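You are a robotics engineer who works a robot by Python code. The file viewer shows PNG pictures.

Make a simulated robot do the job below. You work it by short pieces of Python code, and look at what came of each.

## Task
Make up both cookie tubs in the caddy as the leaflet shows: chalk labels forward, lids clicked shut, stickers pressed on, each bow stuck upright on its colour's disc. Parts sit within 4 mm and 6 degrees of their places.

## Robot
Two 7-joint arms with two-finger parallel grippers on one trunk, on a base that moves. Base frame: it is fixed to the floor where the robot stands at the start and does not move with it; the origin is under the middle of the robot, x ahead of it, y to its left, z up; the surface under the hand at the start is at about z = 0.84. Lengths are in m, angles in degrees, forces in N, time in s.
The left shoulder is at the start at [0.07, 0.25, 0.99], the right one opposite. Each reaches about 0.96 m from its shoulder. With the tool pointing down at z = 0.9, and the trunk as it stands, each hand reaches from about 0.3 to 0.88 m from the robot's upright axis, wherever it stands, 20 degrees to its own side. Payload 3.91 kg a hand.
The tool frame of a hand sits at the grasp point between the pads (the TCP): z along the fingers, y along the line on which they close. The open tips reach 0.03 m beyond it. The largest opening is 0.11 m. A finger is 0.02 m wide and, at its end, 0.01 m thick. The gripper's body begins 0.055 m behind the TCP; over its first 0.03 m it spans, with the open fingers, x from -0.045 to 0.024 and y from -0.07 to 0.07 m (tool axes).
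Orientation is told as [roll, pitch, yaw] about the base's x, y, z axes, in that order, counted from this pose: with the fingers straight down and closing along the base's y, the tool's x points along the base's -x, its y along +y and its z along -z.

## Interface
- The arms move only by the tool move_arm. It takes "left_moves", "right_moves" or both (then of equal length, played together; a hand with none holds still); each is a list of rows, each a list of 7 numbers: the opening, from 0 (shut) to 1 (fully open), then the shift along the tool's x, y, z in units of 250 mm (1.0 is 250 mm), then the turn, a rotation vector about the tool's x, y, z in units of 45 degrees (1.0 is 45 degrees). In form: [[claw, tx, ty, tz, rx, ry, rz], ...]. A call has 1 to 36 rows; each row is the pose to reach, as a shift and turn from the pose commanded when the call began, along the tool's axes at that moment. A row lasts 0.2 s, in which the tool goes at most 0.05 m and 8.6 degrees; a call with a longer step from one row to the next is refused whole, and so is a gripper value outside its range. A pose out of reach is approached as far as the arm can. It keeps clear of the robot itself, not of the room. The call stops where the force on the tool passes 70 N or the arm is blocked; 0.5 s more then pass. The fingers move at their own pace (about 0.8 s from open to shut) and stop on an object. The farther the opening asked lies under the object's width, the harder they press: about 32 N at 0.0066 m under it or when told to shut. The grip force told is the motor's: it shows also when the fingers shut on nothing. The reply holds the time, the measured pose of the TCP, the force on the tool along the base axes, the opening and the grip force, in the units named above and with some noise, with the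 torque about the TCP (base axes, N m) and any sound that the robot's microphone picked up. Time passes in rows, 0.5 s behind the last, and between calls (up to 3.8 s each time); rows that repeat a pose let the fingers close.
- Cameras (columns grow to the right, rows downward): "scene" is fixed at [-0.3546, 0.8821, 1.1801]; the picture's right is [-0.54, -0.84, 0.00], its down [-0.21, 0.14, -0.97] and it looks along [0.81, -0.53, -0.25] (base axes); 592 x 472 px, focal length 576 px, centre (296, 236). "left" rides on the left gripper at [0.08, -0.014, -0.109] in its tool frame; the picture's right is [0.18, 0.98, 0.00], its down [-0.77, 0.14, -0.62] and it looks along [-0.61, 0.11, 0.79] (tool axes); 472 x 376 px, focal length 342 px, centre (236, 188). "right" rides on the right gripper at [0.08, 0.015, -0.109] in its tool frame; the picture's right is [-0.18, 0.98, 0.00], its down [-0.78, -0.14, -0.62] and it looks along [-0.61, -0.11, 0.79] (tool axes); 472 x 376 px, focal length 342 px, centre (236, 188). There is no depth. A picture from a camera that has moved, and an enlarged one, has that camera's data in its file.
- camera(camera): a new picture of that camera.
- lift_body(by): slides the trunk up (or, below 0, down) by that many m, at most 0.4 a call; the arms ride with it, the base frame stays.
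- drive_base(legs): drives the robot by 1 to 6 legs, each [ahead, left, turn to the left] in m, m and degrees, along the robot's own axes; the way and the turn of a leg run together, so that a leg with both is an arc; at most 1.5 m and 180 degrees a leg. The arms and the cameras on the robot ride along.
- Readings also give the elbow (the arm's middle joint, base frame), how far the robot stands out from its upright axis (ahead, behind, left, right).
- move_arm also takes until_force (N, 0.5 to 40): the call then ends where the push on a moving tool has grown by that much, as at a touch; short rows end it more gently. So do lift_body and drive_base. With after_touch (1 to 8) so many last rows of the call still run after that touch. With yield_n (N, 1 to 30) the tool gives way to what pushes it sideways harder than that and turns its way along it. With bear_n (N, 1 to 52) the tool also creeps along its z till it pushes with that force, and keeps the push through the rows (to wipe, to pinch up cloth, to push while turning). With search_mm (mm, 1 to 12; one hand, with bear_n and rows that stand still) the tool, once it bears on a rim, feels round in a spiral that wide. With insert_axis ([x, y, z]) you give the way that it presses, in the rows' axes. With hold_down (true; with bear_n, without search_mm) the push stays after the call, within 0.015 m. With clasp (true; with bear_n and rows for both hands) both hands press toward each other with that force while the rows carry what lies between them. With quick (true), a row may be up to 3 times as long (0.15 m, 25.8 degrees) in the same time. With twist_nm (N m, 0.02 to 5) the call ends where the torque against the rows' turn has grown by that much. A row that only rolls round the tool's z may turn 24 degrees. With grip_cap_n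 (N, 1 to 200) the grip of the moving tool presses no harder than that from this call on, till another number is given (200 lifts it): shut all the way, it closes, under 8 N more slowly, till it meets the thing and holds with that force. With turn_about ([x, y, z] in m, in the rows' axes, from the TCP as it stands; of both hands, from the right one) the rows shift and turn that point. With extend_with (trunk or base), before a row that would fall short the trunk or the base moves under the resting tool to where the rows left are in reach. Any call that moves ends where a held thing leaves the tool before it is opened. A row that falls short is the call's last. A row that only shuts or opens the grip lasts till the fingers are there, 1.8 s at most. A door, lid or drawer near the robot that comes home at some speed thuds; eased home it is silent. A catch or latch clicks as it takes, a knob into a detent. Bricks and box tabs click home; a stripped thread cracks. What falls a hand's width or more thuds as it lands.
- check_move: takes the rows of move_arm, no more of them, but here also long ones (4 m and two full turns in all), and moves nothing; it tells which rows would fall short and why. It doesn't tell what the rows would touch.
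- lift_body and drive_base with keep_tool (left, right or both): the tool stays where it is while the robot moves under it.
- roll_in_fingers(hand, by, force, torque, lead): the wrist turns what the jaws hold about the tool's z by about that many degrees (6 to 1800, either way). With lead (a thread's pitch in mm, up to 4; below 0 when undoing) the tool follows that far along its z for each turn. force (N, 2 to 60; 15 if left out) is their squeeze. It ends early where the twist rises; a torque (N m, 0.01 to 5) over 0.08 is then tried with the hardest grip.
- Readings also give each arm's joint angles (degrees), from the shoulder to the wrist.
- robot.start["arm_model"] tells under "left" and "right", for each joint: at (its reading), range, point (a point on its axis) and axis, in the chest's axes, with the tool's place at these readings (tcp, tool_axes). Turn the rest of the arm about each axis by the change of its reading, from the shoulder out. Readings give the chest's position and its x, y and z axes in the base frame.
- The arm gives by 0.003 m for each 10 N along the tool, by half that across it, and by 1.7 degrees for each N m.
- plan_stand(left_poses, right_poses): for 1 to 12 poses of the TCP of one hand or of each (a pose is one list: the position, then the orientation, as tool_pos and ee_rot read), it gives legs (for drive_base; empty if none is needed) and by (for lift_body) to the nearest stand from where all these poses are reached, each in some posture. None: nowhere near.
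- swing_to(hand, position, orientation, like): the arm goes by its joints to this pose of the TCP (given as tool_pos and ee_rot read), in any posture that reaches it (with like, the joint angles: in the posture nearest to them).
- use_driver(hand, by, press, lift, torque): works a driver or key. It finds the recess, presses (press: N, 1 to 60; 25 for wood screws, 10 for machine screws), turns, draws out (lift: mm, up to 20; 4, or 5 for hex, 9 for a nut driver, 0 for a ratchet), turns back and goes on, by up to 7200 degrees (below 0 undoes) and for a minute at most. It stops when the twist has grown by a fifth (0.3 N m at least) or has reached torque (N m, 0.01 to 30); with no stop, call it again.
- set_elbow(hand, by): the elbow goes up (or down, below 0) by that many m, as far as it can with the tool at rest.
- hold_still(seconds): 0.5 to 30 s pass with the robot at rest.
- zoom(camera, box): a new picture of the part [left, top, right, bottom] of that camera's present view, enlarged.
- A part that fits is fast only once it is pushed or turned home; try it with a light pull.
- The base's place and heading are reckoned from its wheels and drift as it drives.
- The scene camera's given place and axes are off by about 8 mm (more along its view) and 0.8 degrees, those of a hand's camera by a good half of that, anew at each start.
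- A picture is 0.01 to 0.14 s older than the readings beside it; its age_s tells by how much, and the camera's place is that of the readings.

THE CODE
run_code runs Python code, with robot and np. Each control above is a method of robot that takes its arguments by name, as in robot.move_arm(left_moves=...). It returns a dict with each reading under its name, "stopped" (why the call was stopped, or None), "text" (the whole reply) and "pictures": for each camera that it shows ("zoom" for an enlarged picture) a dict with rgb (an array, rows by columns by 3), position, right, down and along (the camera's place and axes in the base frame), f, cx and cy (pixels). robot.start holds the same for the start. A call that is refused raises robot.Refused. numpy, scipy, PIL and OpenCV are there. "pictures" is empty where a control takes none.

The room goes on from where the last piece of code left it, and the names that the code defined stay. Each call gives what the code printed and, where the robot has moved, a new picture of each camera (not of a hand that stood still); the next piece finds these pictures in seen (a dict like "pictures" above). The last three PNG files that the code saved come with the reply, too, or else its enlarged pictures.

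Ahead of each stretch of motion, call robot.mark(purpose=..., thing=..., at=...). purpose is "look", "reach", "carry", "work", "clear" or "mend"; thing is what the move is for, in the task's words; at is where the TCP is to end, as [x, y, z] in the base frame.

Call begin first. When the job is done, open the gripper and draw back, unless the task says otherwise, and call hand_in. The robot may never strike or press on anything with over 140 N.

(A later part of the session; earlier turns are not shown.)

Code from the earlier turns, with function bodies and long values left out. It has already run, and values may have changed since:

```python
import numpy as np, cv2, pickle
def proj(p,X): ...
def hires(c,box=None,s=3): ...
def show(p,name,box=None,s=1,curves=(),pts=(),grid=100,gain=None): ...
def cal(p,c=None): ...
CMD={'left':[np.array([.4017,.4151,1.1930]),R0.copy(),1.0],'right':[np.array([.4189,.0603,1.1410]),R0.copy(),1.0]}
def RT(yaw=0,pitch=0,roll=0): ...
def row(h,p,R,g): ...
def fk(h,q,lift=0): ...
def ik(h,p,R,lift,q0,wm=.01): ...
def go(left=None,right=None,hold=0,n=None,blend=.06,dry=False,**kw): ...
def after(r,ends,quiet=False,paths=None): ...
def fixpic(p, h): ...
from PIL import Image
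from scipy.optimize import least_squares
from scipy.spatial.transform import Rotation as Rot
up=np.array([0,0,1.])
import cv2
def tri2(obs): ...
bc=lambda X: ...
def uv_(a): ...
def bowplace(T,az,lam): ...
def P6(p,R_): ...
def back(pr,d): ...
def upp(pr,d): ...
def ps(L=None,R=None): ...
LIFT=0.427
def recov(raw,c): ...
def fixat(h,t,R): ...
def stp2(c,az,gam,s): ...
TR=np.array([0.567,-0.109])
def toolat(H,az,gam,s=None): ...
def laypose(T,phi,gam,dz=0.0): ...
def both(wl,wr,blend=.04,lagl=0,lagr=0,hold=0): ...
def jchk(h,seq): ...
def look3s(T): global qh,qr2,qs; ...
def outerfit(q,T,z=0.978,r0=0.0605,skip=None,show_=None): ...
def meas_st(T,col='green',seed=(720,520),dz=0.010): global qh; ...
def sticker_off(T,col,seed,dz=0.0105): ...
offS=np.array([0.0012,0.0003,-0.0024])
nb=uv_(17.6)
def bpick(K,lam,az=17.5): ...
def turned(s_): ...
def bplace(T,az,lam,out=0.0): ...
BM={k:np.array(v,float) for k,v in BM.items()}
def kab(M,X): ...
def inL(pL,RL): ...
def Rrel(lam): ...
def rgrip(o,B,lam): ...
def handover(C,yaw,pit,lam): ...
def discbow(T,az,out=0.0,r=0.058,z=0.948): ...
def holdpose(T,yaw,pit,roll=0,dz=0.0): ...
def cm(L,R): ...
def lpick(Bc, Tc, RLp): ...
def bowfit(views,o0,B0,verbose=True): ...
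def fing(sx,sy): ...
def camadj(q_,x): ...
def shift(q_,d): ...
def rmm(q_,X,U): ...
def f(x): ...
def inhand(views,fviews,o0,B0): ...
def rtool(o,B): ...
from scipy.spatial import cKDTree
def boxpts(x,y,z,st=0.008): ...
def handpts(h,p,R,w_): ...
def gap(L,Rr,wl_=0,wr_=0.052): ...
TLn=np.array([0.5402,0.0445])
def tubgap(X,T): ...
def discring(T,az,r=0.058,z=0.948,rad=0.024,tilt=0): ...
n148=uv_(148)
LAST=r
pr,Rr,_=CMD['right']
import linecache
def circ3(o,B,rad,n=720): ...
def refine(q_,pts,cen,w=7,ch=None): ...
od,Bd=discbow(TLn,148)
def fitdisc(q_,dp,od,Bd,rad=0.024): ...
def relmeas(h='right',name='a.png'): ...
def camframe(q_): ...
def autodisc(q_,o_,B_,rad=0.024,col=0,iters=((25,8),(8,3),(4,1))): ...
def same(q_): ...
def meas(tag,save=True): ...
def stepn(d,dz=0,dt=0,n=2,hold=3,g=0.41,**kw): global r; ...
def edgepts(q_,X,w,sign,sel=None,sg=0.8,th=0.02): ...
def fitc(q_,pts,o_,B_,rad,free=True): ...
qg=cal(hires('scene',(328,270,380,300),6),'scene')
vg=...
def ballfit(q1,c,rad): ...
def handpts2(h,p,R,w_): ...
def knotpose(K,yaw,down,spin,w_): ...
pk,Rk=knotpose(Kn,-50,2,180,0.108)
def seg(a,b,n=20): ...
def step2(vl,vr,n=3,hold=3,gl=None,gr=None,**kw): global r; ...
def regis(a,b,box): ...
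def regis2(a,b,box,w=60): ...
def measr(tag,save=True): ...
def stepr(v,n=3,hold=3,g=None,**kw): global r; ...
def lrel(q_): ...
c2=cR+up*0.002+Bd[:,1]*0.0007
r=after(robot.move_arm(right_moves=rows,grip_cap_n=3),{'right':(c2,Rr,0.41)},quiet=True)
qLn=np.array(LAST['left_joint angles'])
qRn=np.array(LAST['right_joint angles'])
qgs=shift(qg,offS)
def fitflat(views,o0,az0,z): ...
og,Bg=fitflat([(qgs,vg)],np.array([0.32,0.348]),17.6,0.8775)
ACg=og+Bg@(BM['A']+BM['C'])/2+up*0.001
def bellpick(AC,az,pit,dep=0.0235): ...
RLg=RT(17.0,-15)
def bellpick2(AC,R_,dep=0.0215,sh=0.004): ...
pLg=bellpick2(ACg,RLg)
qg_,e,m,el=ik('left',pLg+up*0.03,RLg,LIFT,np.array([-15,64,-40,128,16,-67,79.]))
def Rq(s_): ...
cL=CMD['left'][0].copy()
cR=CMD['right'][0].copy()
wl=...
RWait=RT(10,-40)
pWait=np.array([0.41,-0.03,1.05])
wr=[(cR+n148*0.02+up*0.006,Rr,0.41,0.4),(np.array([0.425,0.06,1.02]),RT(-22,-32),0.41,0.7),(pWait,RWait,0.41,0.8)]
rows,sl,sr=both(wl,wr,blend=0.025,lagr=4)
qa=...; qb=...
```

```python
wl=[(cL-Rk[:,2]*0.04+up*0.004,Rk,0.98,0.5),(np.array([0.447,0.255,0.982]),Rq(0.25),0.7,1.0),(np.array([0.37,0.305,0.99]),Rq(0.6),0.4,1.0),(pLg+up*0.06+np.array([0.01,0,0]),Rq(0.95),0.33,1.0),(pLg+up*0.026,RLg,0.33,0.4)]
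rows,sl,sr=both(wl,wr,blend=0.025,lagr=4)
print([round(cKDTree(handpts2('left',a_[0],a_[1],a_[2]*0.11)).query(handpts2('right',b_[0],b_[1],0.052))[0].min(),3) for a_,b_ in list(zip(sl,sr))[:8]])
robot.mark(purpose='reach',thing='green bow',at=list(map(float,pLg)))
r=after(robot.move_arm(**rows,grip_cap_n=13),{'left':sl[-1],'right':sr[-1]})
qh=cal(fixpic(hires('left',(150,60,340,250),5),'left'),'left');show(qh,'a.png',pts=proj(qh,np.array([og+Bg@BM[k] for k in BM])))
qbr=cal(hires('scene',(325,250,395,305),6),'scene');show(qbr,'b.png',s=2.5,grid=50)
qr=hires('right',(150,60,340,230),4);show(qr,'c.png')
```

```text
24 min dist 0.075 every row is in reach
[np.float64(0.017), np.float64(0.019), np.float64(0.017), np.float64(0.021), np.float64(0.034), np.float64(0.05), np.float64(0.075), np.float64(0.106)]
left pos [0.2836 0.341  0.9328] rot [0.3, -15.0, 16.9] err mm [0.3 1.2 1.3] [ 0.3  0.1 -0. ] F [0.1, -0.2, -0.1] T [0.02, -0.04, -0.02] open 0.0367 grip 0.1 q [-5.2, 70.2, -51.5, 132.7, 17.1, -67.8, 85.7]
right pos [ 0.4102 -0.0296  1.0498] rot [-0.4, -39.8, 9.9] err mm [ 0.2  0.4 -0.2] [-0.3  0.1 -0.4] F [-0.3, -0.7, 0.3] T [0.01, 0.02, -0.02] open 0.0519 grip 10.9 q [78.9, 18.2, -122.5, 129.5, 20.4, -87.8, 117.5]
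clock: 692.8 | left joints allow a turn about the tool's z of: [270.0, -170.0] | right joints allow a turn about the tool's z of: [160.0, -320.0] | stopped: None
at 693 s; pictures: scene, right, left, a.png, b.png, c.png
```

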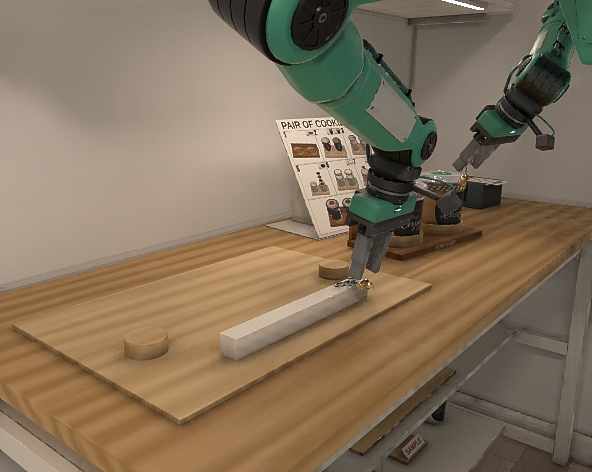

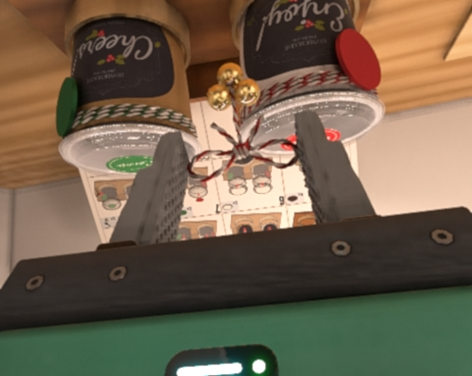

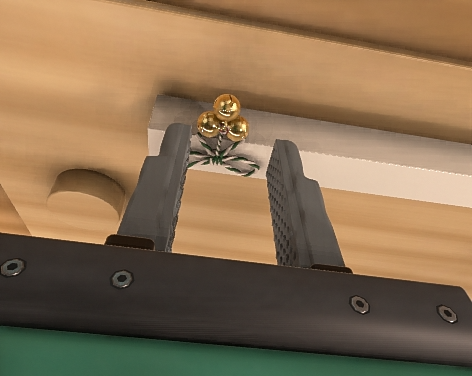

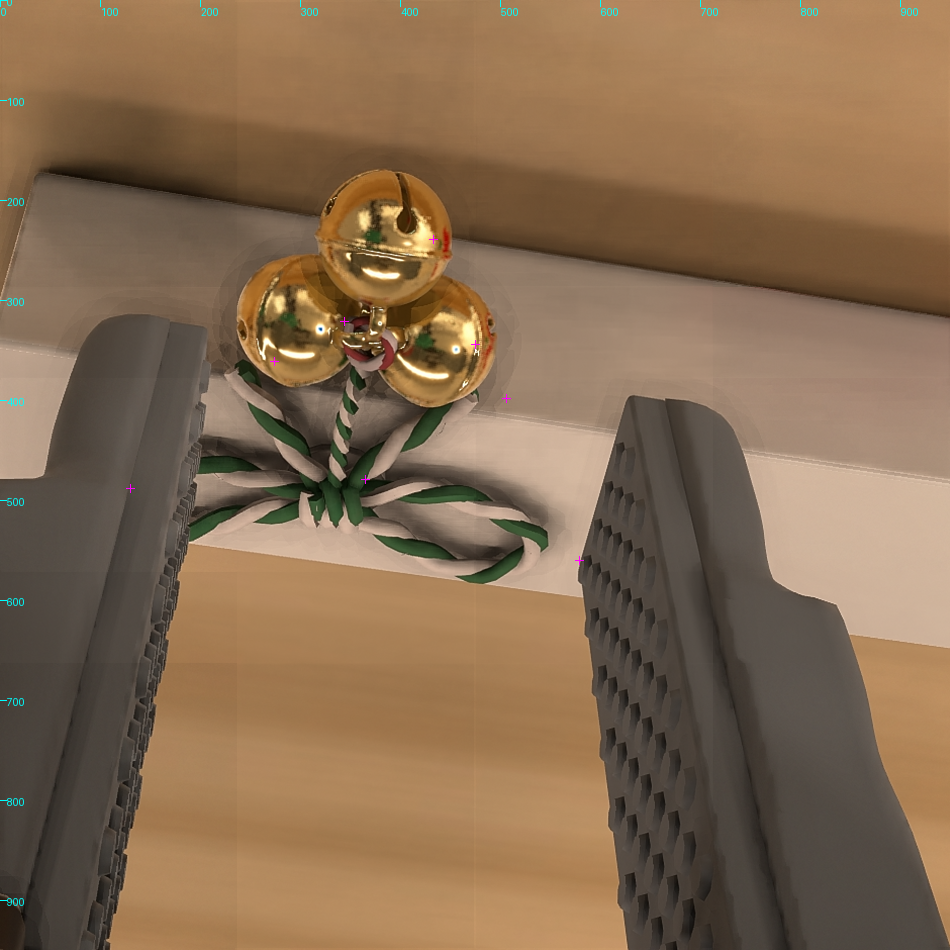

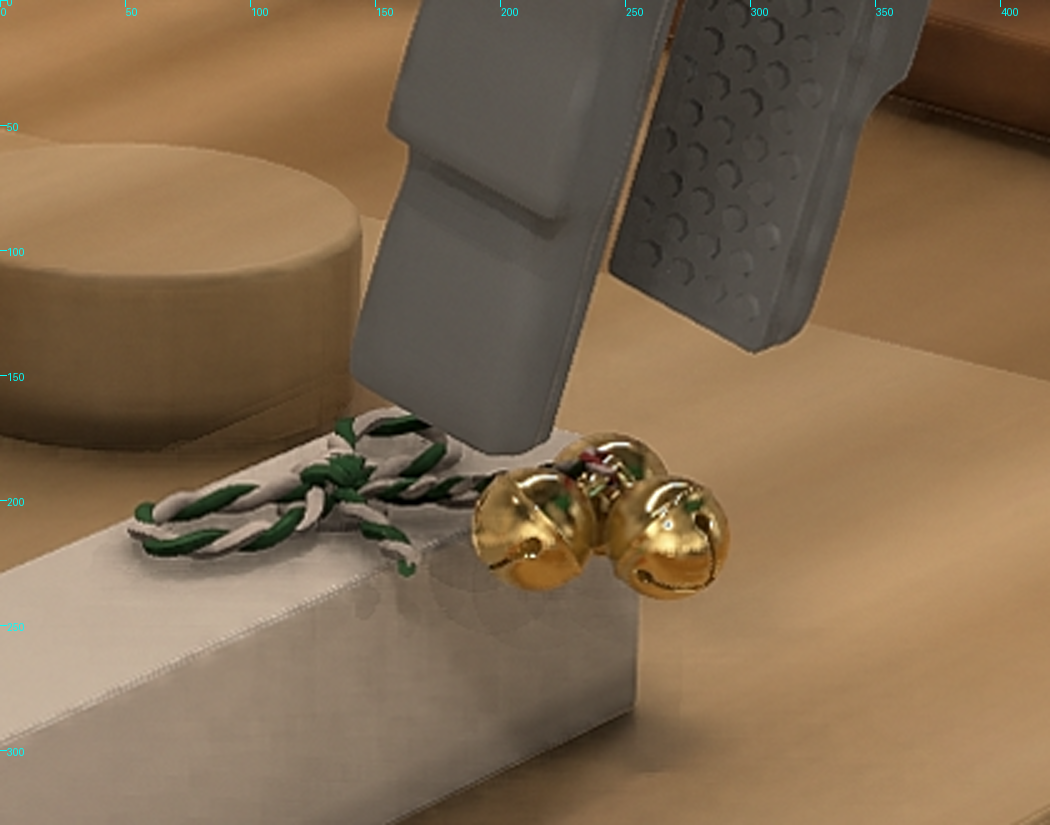

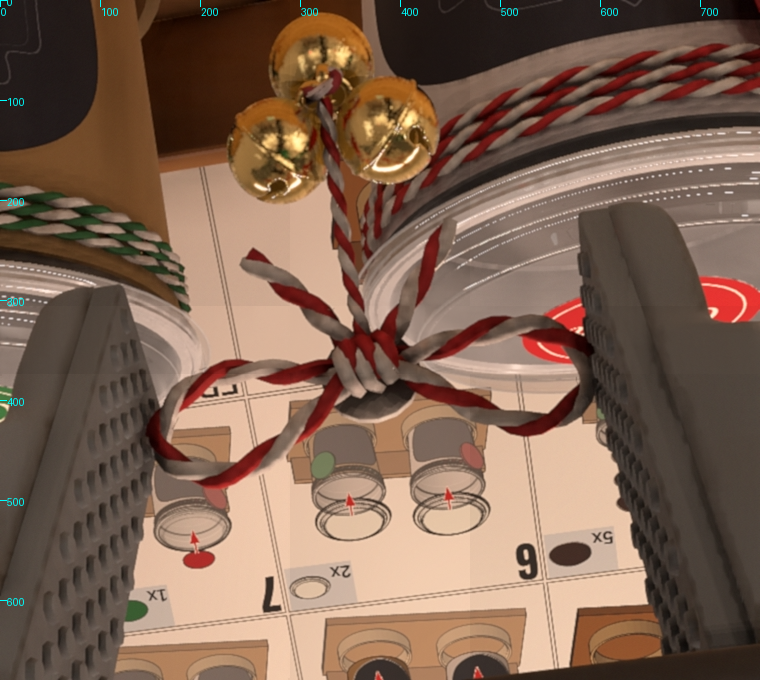

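```python
z8=hires('right',(70,150,170,250),6);Image.fromarray(z8['rgb'][::-1,::-1]).resize((1100,1100),Image.BICUBIC).save('c.png')
qbs=shift(qbr,offS)
obsL={'A':(432,341),'C':(303,320),'B':(384,237),'tL':(470,395),'tR':(236,368),'eL':(546,541)}
obsS={'A':(535/2.5,529/2.5),'B':(667/2.5,538/2.5),'C':(610/2.5,493/2.5),'tL':(407/2.5,568/2.5),'eL':(130/2.5,528/2.5)}
for k in ('A','C','B','tL','eL'):
    X,e=tri2([(qh,*obsL[k]),(qbs,*obsS[k])]);print(k,X,round(e*1e3,2))
pl_,Rl_=CMD['left'][:2];w_=r['left_opening']/2+0.0008
for (sx,sy),a_,b_ in (((1,-1),(207,326),(757/2.5,351/2.5)),((-1,1),(580,570),None),((1,1),(630,396),None),((-1,-1),None,(610/2.5,271/2.5))):
    X=pl_+Rl_@np.array([sx*0.0096,sy*w_,0.030]);print(sx,sy,np.round(proj(qh,np.array([X]))[0]),a_,np.round(proj(qbs,np.array([X]))[0],1),b_)
og2,Bg2=bowfit([(qh,obsL),(qbs,obsS)],og,Bg)
```

```text
A [0.2936 0.3456 0.8832] 0.09
C [0.297  0.3329 0.8838] 0.13
B [0.2842 0.3357 0.8832] 0.22
tL [0.3029 0.3547 0.8779] 0.02
eL [0.3216 0.375  0.8786] 1.99
1 -1 [208. 328.] (207, 326) [305.4 139.8] (302.8, 140.4)
-1 1 [583. 567.] (580, 570) [161.4 141.5] None
1 1 [632. 395.] (630, 396) [222. 176.] None
-1 -1 [188. 509.] None [245.8 106.7] (244.0, 108.4)
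o [0.3242 0.3478 0.8767] 
 [[ 0.956 -0.291 -0.026]
 [ 0.291  0.956  0.022]
 [ 0.018 -0.028  0.999]] res mm [ 0.1  0.1 -0.1  0.4  0.2  0.1 -0.4  0.   0.  -0.1  0.1  1.8 -0.   0.1  0.2  0.2 -0.3  0.1  0.2 -0.2  2.9  0.7]
at 693 s; pictures: c.png
```

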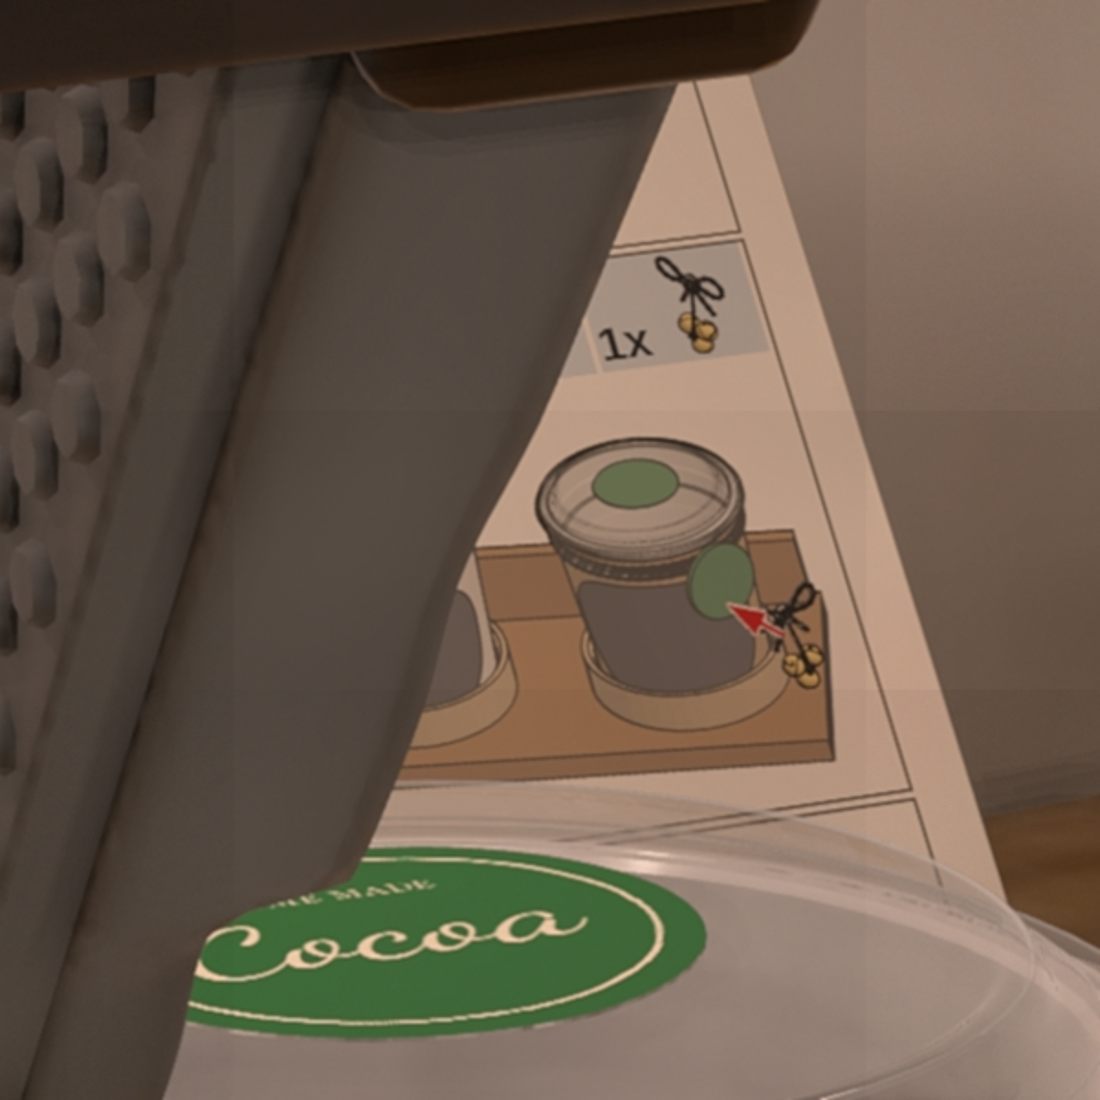

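```python
def rayd(q_,u,v):
    d=np.array(q_['along'])+np.array(q_['right'])*(u-q_['cx'])/q_['f']+np.array(q_['down'])*(v-q_['cy'])/q_['f'];return d/np.linalg.norm(d)
def line2(qa,a1,a2,qb,b1,b2):
    n2=np.cross(rayd(qb,*b1),rayd(qb,*b2));out=[]
    for a in (a1,a2):
        d=rayd(qa,*a);t=(qb['position']-qa['position'])@n2/(d@n2);out.append(qa['position']+t*d)
    return np.array(out)
Lf=line2(qh,(10,347),(940,481),qbs,(5/2.5,738/2.5),(400/2.5,556/2.5));print(Lf)
Lb=line2(qh,(195,545),(940,647),qbs,(5/2.5,572/2.5),(120/2.5,521/2.5));print(Lb)
print(tri2([(qh,40,172),(qbs,634/2.5,708/2.5)]))
Kx,e=tri2([(qh,333,497),(qbs,337/2.5,470/2.5)]);print('knot',Kx,e)
tv=(Lf[1]-Lf[0]);tv[2]=0;tv/=np.linalg.norm(tv);nv=np.cross(tv,up);print(np.degrees(np.arctan2(nv[1],nv[0])),'knot from front',(Kx-Lf[0])@nv,'width',(Lb[0]-Lf[0])@nv)
z=hires('scene',(330,274,366,296),6);show(z,'a.png',s=5,grid=0,gain=1.5)
z=hires('left',(185,125,275,185),6);show(z,'b.png',s=2,grid=0,gain=1.5)
```

```text
[[0.3207 0.3084 0.8779]
 [0.289  0.4076 0.8776]]
[[0.3414 0.3373 0.878 ]
 [0.3154 0.4303 0.875 ]]
(array([0.3229, 0.3065, 0.8465]), np.float64(2.3019855224365726e-05))
knot [0.3232 0.3478 0.8807] 0.0006595931514397232
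17.763830564781188 knot from front 0.014358382098457238 width 0.028487343017184398
at 693 s; pictures: a.png, b.png
```

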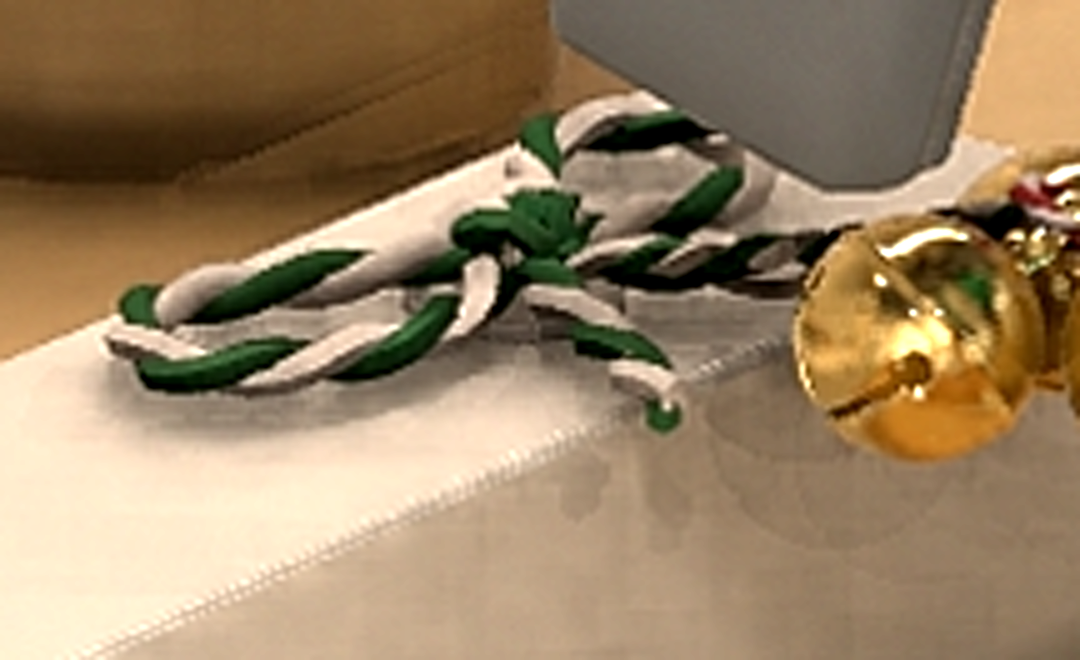

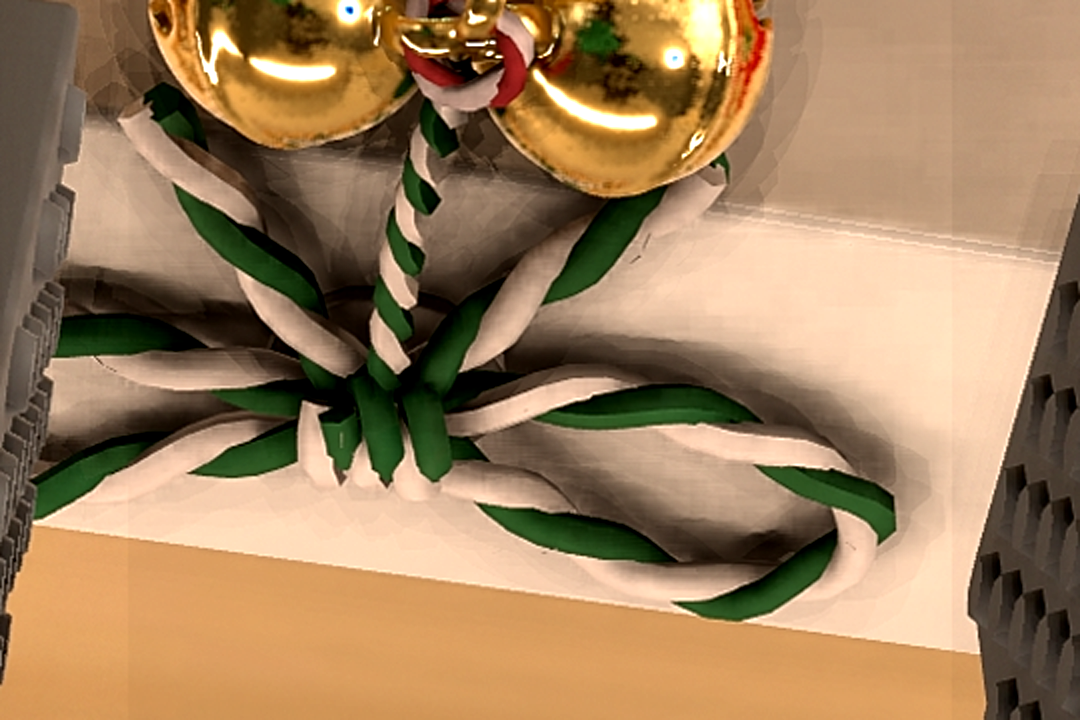

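```python
import linecache, inspect
for h in ['left','right']:
    print(h, CMD[h][0], CMD[h][2]); print(CMD[h][1])
print(LAST['text'])
from PIL import Image
qs=hires('scene',(280,130,520,330),4)
Image.fromarray(qs['rgb']).save('/tmp/a.png')
ql=hires('left',None,2)
Image.fromarray(ql['rgb']).save('/tmp/b.png')
qr=hires('right',None,2)
Image.fromarray(qr['rgb']).save('/tmp/c.png')
```

```text
left [0.2833 0.34   0.9317] 0.33
[[-0.9237 -0.2924  0.2475]
 [-0.2824  0.9563  0.0757]
 [-0.2588 -0.     -0.9659]]
right [ 0.41 -0.03  1.05] 0.41
[[-0.7544 -0.1736  0.633 ]
 [-0.133   0.9848  0.1116]
 [-0.6428 -0.     -0.766 ]]
clock: 692.8
left_tool_pos: [0.2836, 0.341, 0.9328]
left_ee_rot: [0.3, -15.0, 16.9]
left_force: [0.1, -0.2, -0.1]
left_torque: [0.02, -0.04, -0.02]
left_opening: 0.0367
left_grasp_force: 0.1
left_joint angles: [-5.2, 70.2, -51.5, 132.7, 17.1, -67.8, 85.7]
left_elbow: [0.0672, 0.6202, 1.2639]
right_tool_pos: [0.4102, -0.0296, 1.0498]
right_ee_rot: [-0.4, -39.8, 9.9]
right_force: [-0.3, -0.7, 0.3]
right_torque: [0.01, 0.02, -0.02]
right_opening: 0.0519
right_grasp_force: 10.9
right_joint angles: [78.9, 18.2, -122.5, 129.5, 20.4, -87.8, 117.5]
right_elbow: [0.4483, -0.3577, 1.3296]
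left joints allow a turn about the tool's z of: [270.0, -170.0]
right joints allow a turn about the tool's z of: [160.0, -320.0]
trunk travel left (down, up): [-0.847, 0.093]
robot x, y, heading: [0.0002, -0.0024, -0.1]
stands out: [0.532, 0.29, 0.703, 0.438]
chest position: [0.0034, 0.0027, 1.4126]
chest axes: [[1.0, 0.0, -0.0024], [0.0, 1.0, -0.0012], [0.0024, 0.0012, 1.0]]
at 693 s; pictures: a.png, b.png, c.png
```

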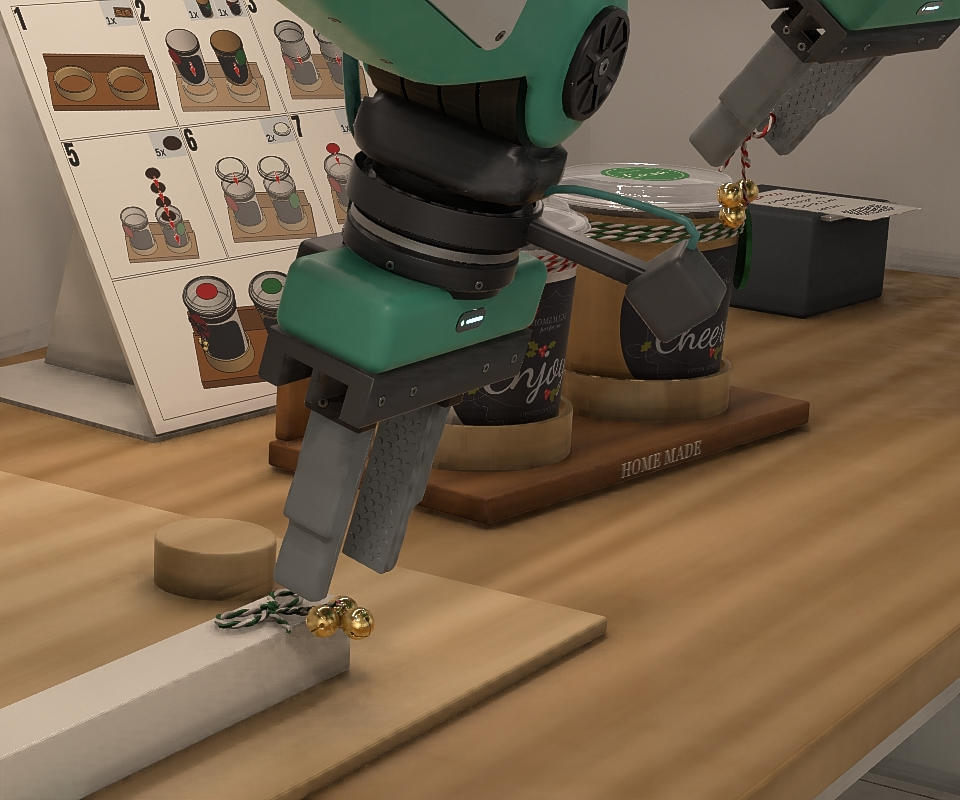

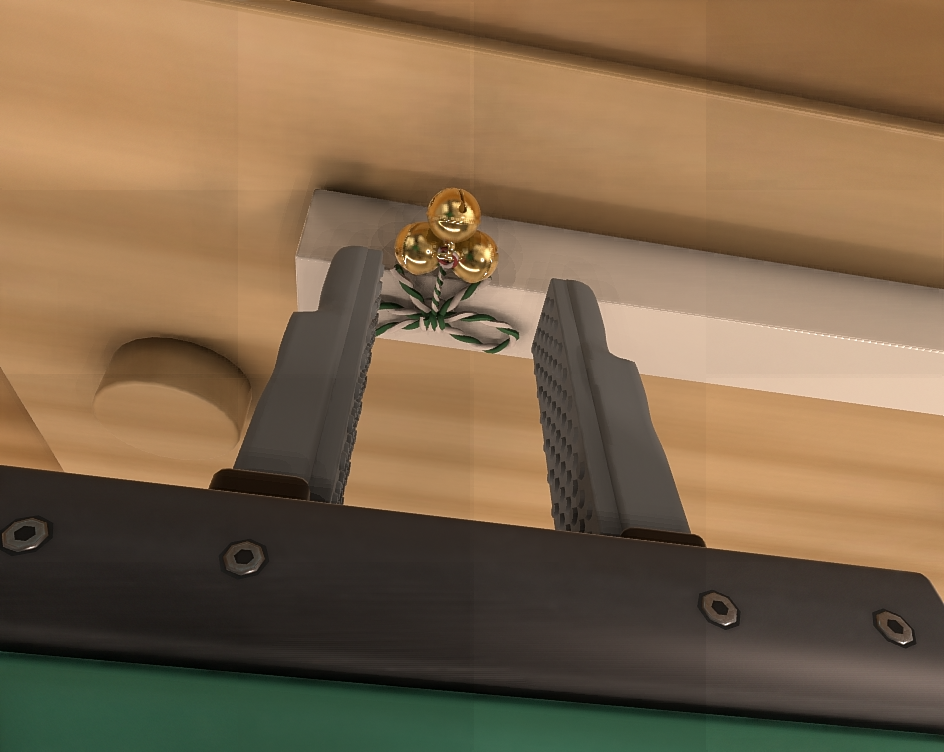

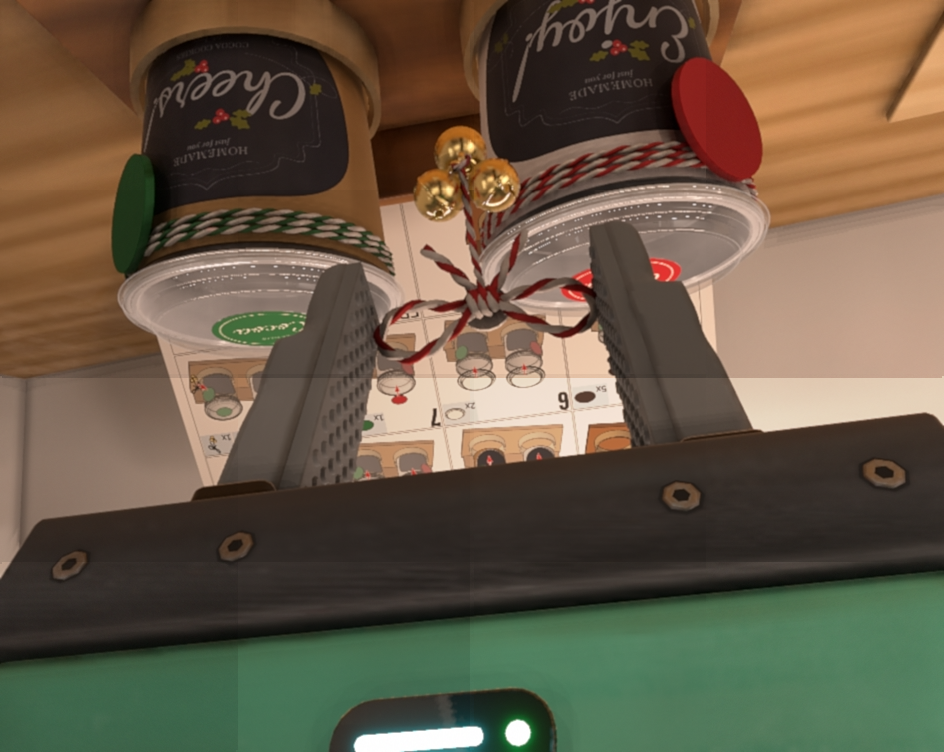

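```python
import os,glob
fs=sorted(glob.glob('/tmp/*.png')+glob.glob('*.png'),key=os.path.getmtime)
print(len(fs),[os.path.basename(f) for f in fs][:400])
names=[k for k,v in globals().items() if isinstance(v,dict) and 'rgb' in v]
print([(k,globals()[k]['rgb'].shape,round(float(globals()[k]['f']))) for k in names])
```

```text
9 ['z1.png', 'z2.png', 'z3.png', 'c.png', 'a.png', 'b.png', 'a.png', 'b.png', 'c.png']
[('sc', (472, 592, 3), 576), ('l0', (376, 472, 3), 342), ('z', (360, 540, 3), 2055), ('zl1', (944, 1184, 3), 7553), ('zl2', (944, 1184, 3), 7553), ('fa', (752, 944, 3), 4025), ('fb', (752, 944, 3), 4025), ('HS', (1360, 1920, 3), 2304), ('HL', (780, 1416, 3), 1028), ('HR', (780, 1416, 3), 1028), ('HF', (450, 600, 3), 2880), ('HB', (570, 990, 3), 3457), ('q', (900, 1080, 3), 1028), ('qc', (672, 600, 3), 3457), ('qs', (800, 960, 3), 2304), ('ql', (752, 944, 3), 685), ('q0', (752, 944, 3), 685), ('H1', (560, 920, 3), 2304), ('H2', (550, 900, 3), 2880), ('HL2', (520, 944, 3), 685), ('HR2', (780, 1416, 3), 1028), ('qs0', (472, 592, 3), 576), ('qq', (1020, 900, 3), 2055), ('LF', (870, 1500, 3), 2055), ('HR3', (640, 1348, 3), 1370), ('HL3', (810, 1416, 3), 1028), ('HL4', (540, 824, 3), 685), ('s', (900, 900, 3), 2880), ('IH', (840, 816, 3), 1028), ('IS', (675, 550, 3), 2880), ('A1', (920, 1240, 3), 1370), ('A2', (480, 600, 3), 3457), ('A3', (875, 600, 3), 1712), ('A1f', (810, 870, 3), 1028), ('LF2', (660, 840, 3), 2055), ('A0', (540, 760, 3), 685), ('B1', (600, 480, 3), 2055), ('Z1', (472, 592, 3), 6798), ('Z2', (472, 592, 3), 6798), ('Z3', (376, 472, 3), 2385), ('qlid', (752, 944, 3), 685), ('q3', (600, 1080, 3), 13826), ('qr', (752, 944, 3), 685), ('qh', (950, 950, 3), 1712), ('s2', (288, 240, 3), 3457), ('q5', (720, 1080, 3), 20740), ('pic', (376, 472, 3), 342), ('q1',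 (720, 1080, 3), 13826), ('q2', (780, 822, 3), 2055), ('qg', (180, 312, 3), 3457), ('qsr', (570, 1140, 3), 10946), ('qsg', (572, 1144, 3), 12674), ('ql2', (800, 800, 3), 3425), ('qsg2', (572, 1144, 3), 12674), ('qb2', (665, 1190, 3), 4033), ('qsr2', (570, 1140, 3), 10946), ('qb3', (665, 1190, 3), 4033), ('qsn', (360, 960, 3), 6913), ('qr2', (1020, 900, 3), 2055), ('qs0_', (720, 960, 3), 13826), ('qh0_', (840, 980, 3), 2398), ('qsr3', (600, 1000, 3), 11522), ('qgb', (420, 1032, 3), 2055), ('qTL', (940, 1080, 3), 1370), ('qlf', (1050, 800, 3), 3425), ('qbr', (330, 420, 3), 3457), ('qbg', (572, 1144, 3), 12674), ('qbs', (330, 420, 3), 3457), ('qh1', (900, 1100, 3), 1712), ('q1_', (720, 960, 3), 23044), ('q3_', (960, 800, 3), 5480), ('q6', (1020, 900, 3), 2055), ('s12', (288, 240, 3), 3457), ('q6b', (1020, 900, 3), 2055), ('s12b', (288, 240, 3), 3457), ('q6c', (1020, 900, 3), 2055), ('s12c', (288, 240, 3), 3457), ('q6d', (1020, 900, 3), 2055), ('s12d', (288, 240, 3), 3457), ('q6e', (1020, 900, 3), 2055), ('s12e', (288, 240, 3), 3457), ('q6f', (1020, 900, 3), 2055), ('s12f', (288, 240, 3), 3457), ('ql6', (1000, 880, 3), 1370), ('qal', (1020, 900, 3), 2055), ('qlA', (1020, 960, 3), 2055), ('qlB', (1020, 960, 3), 2055), ('qlC', (1020, 960, 3), 2055), ('qlD', (1040, 960, 3), 1370), ('qlE', (1040, 960, 3), 1370), ('z1', (510, 660, 3), 2055), ('qgs', (180, 312, 3), 3457), ('z8', (600, 600, 3), 2055)]
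at 693 s; pictures: none, as the robot has not moved
```

```python
for nm,k in (('a','LF'),('b','LF2'),('c','z8')):
    Image.fromarray(globals()[k]['rgb']).save(f'/tmp/{nm}.png')
```

```text
at 693 s; pictures: a.png, b.png, c.png
```

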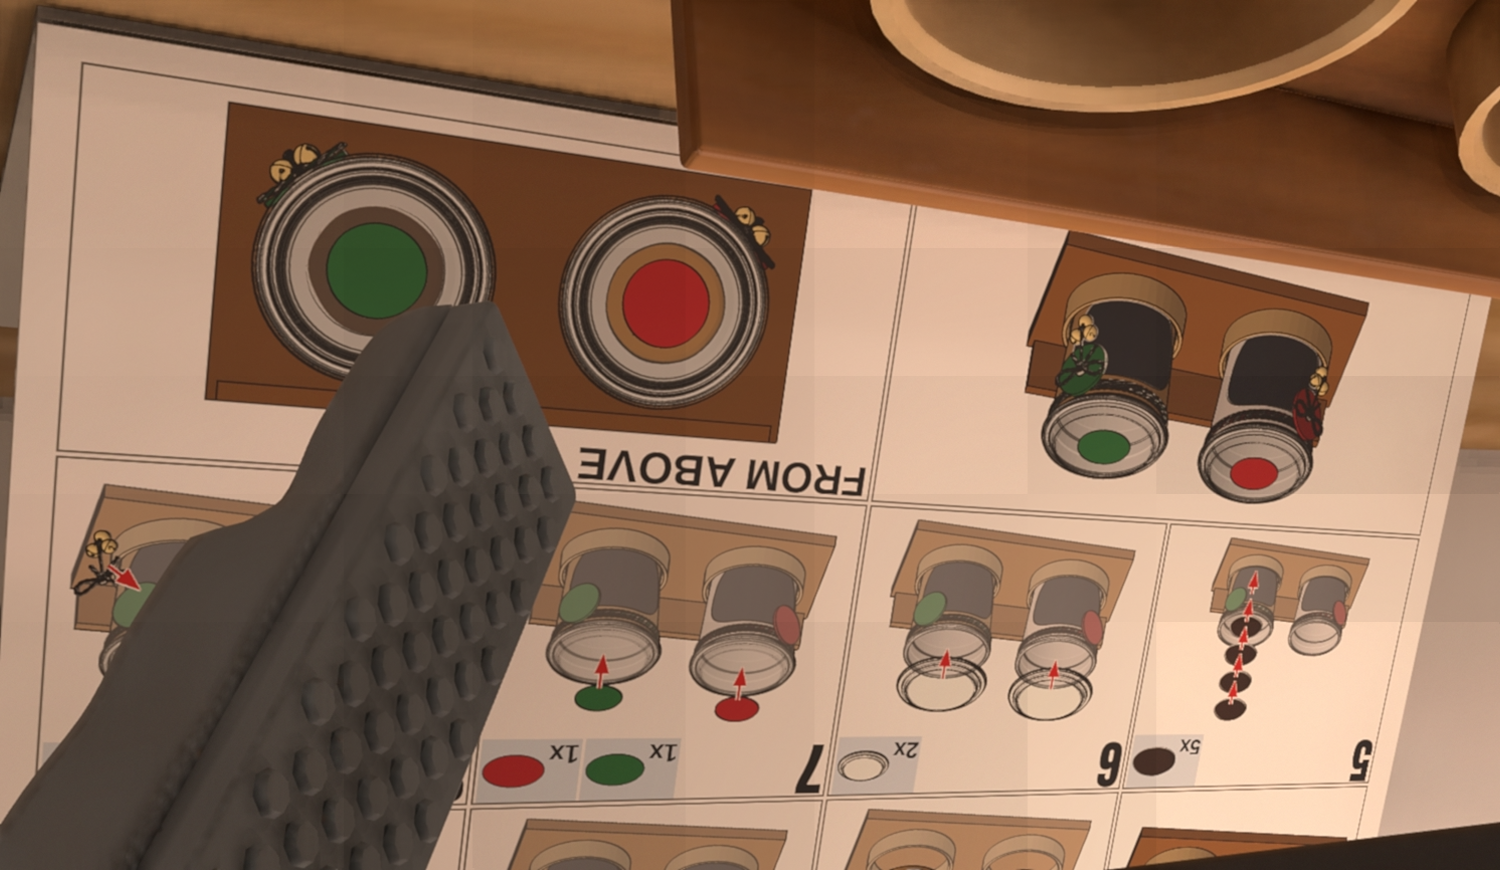

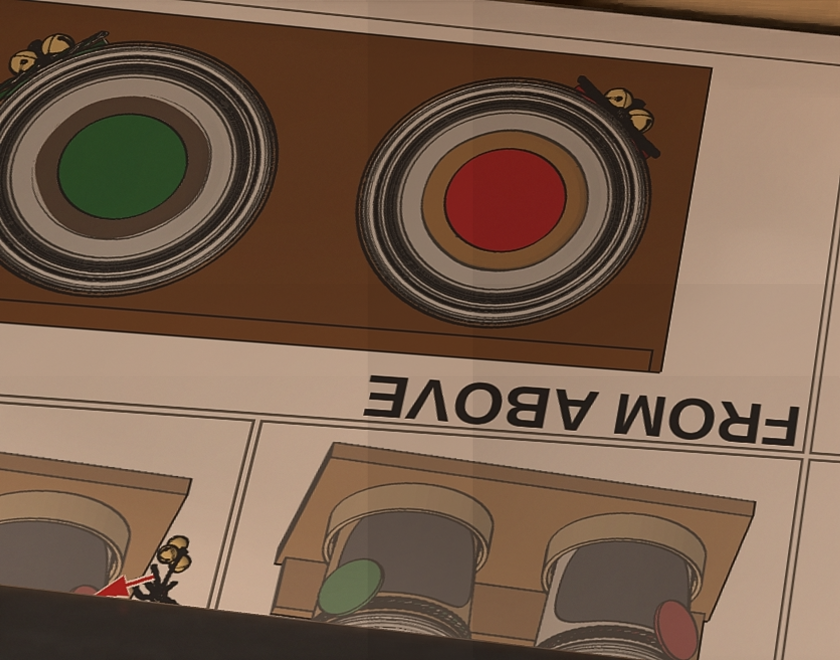

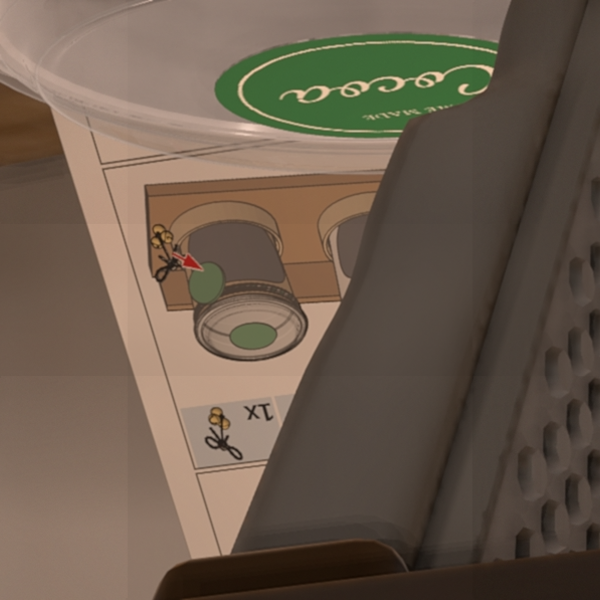

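```python
pg=bellpick2(np.array([0.2953,0.3393,0.8835]),RLg);print(pg,CMD['left'][0])
robot.mark(purpose='reach',thing='green bow',at=list(map(float,pg)))
r=go(left=[(pg,RLg,0.31,0.35)],hold=1)
print(r['stopped'],r['left_force'],r['left_opening'])
q1g=hires('left',(150,70,310,200),6)
Image.fromarray(q1g['rgb']).save('/tmp/a.png')
q1s=hires('scene',(325,250,395,305),6)
Image.fromarray(cv2.resize(q1s['rgb'],None,fx=2,fy=2,interpolation=cv2.INTER_CUBIC)).save('/tmp/b.png')
```

```text
[0.2863 0.3365 0.9032] [0.2833 0.34   0.9317]
left pos [0.2861 0.3356 0.9038] rot [0.2, -14.7, 17.0] err mm [-0.2 -0.9  0.6] [0.1 0.3 0.1] F [-0.7, -0.6, -0.2] T [0.03, 0.04, -0.01] open 0.0344 grip 0.0 q [-5.4, 66.7, -52.3, 128.5, 15.4, -66.5, 84.6]
clock: 694.0 | left joints allow a turn about the tool's z of: [280.0, -170.0] | stopped: None
None [-0.7, -0.6, -0.2] 0.0344
at 694 s; pictures: scene, left, a.png, b.png
```

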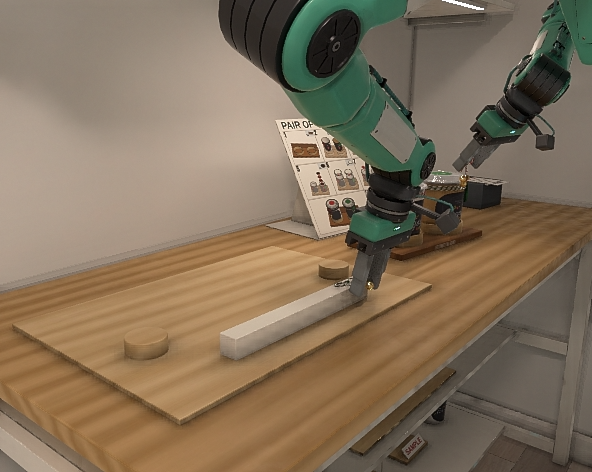

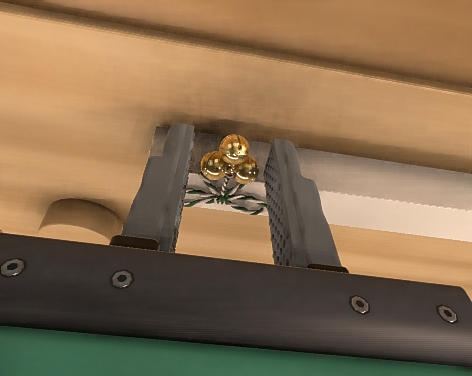

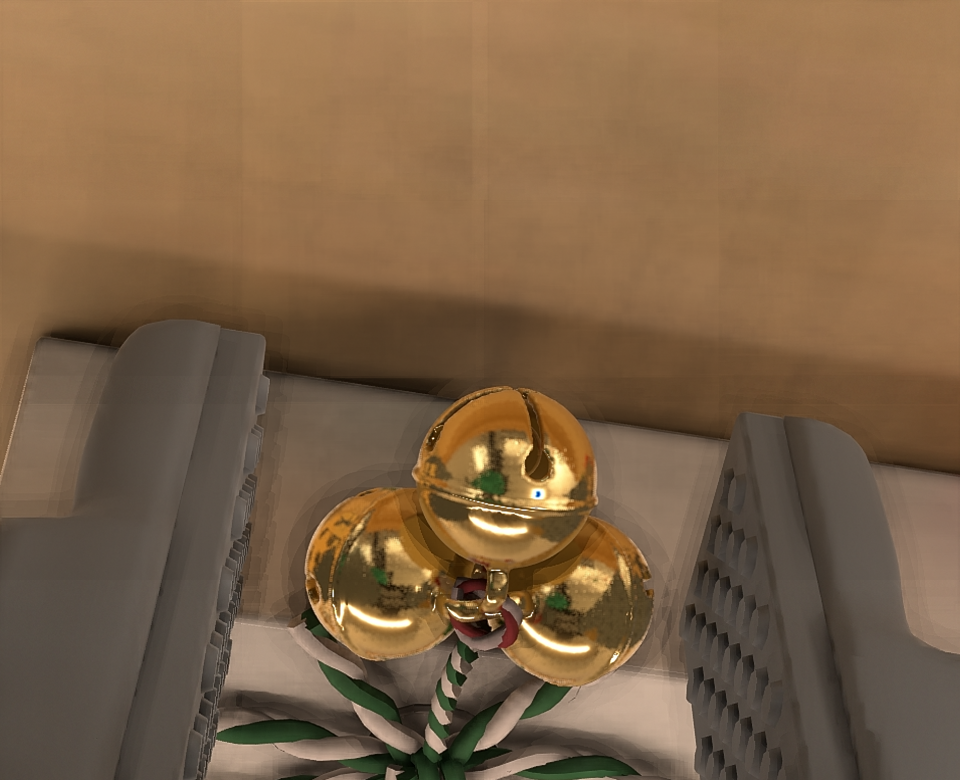

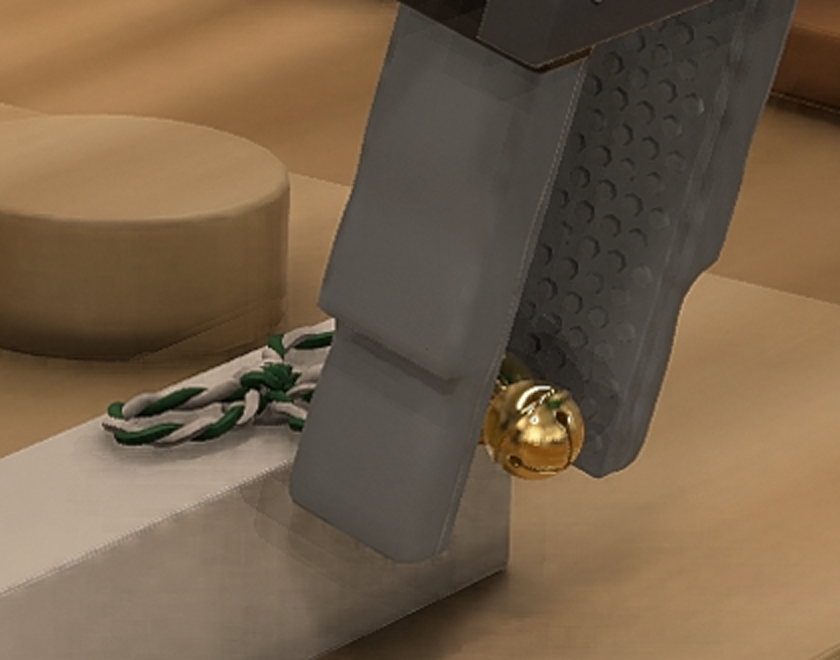

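```python
c=CMD['left'][0]+RLg[:,1]*0.001
rows=[row('left',c,RLg,g) for g in (0.28,0.255,0.235,0.21,0.18,0.18,0.18,0.18)]
r=after(robot.move_arm(left_moves=rows,grip_cap_n=13),{'left':(c,RLg,0.18)})
qh=cal(fixpic(hires('left',(160,100,310,240),6),'left'),'left');show(qh,'a.png')
q1s=cal(hires('scene',(325,260,385,310),16),'scene');show(q1s,'b.png')
```

```text
left pos [0.2859 0.3367 0.9036] rot [0.3, -14.8, 17.0] err mm [-0.1 -0.7  0.3] [0.2 0.3 0.1] F [-1.0, 0.0, -0.3] T [0.03, 0.02, 0.0] open 0.0254 grip 11.6 q [-5.4, 66.8, -52.3, 128.4, 15.5, -66.5, 84.5]
clock: 695.8 | left joints allow a turn about the tool's z of: [280.0, -170.0] | stopped: None
at 696 s; pictures: scene, left, a.png, b.png
```

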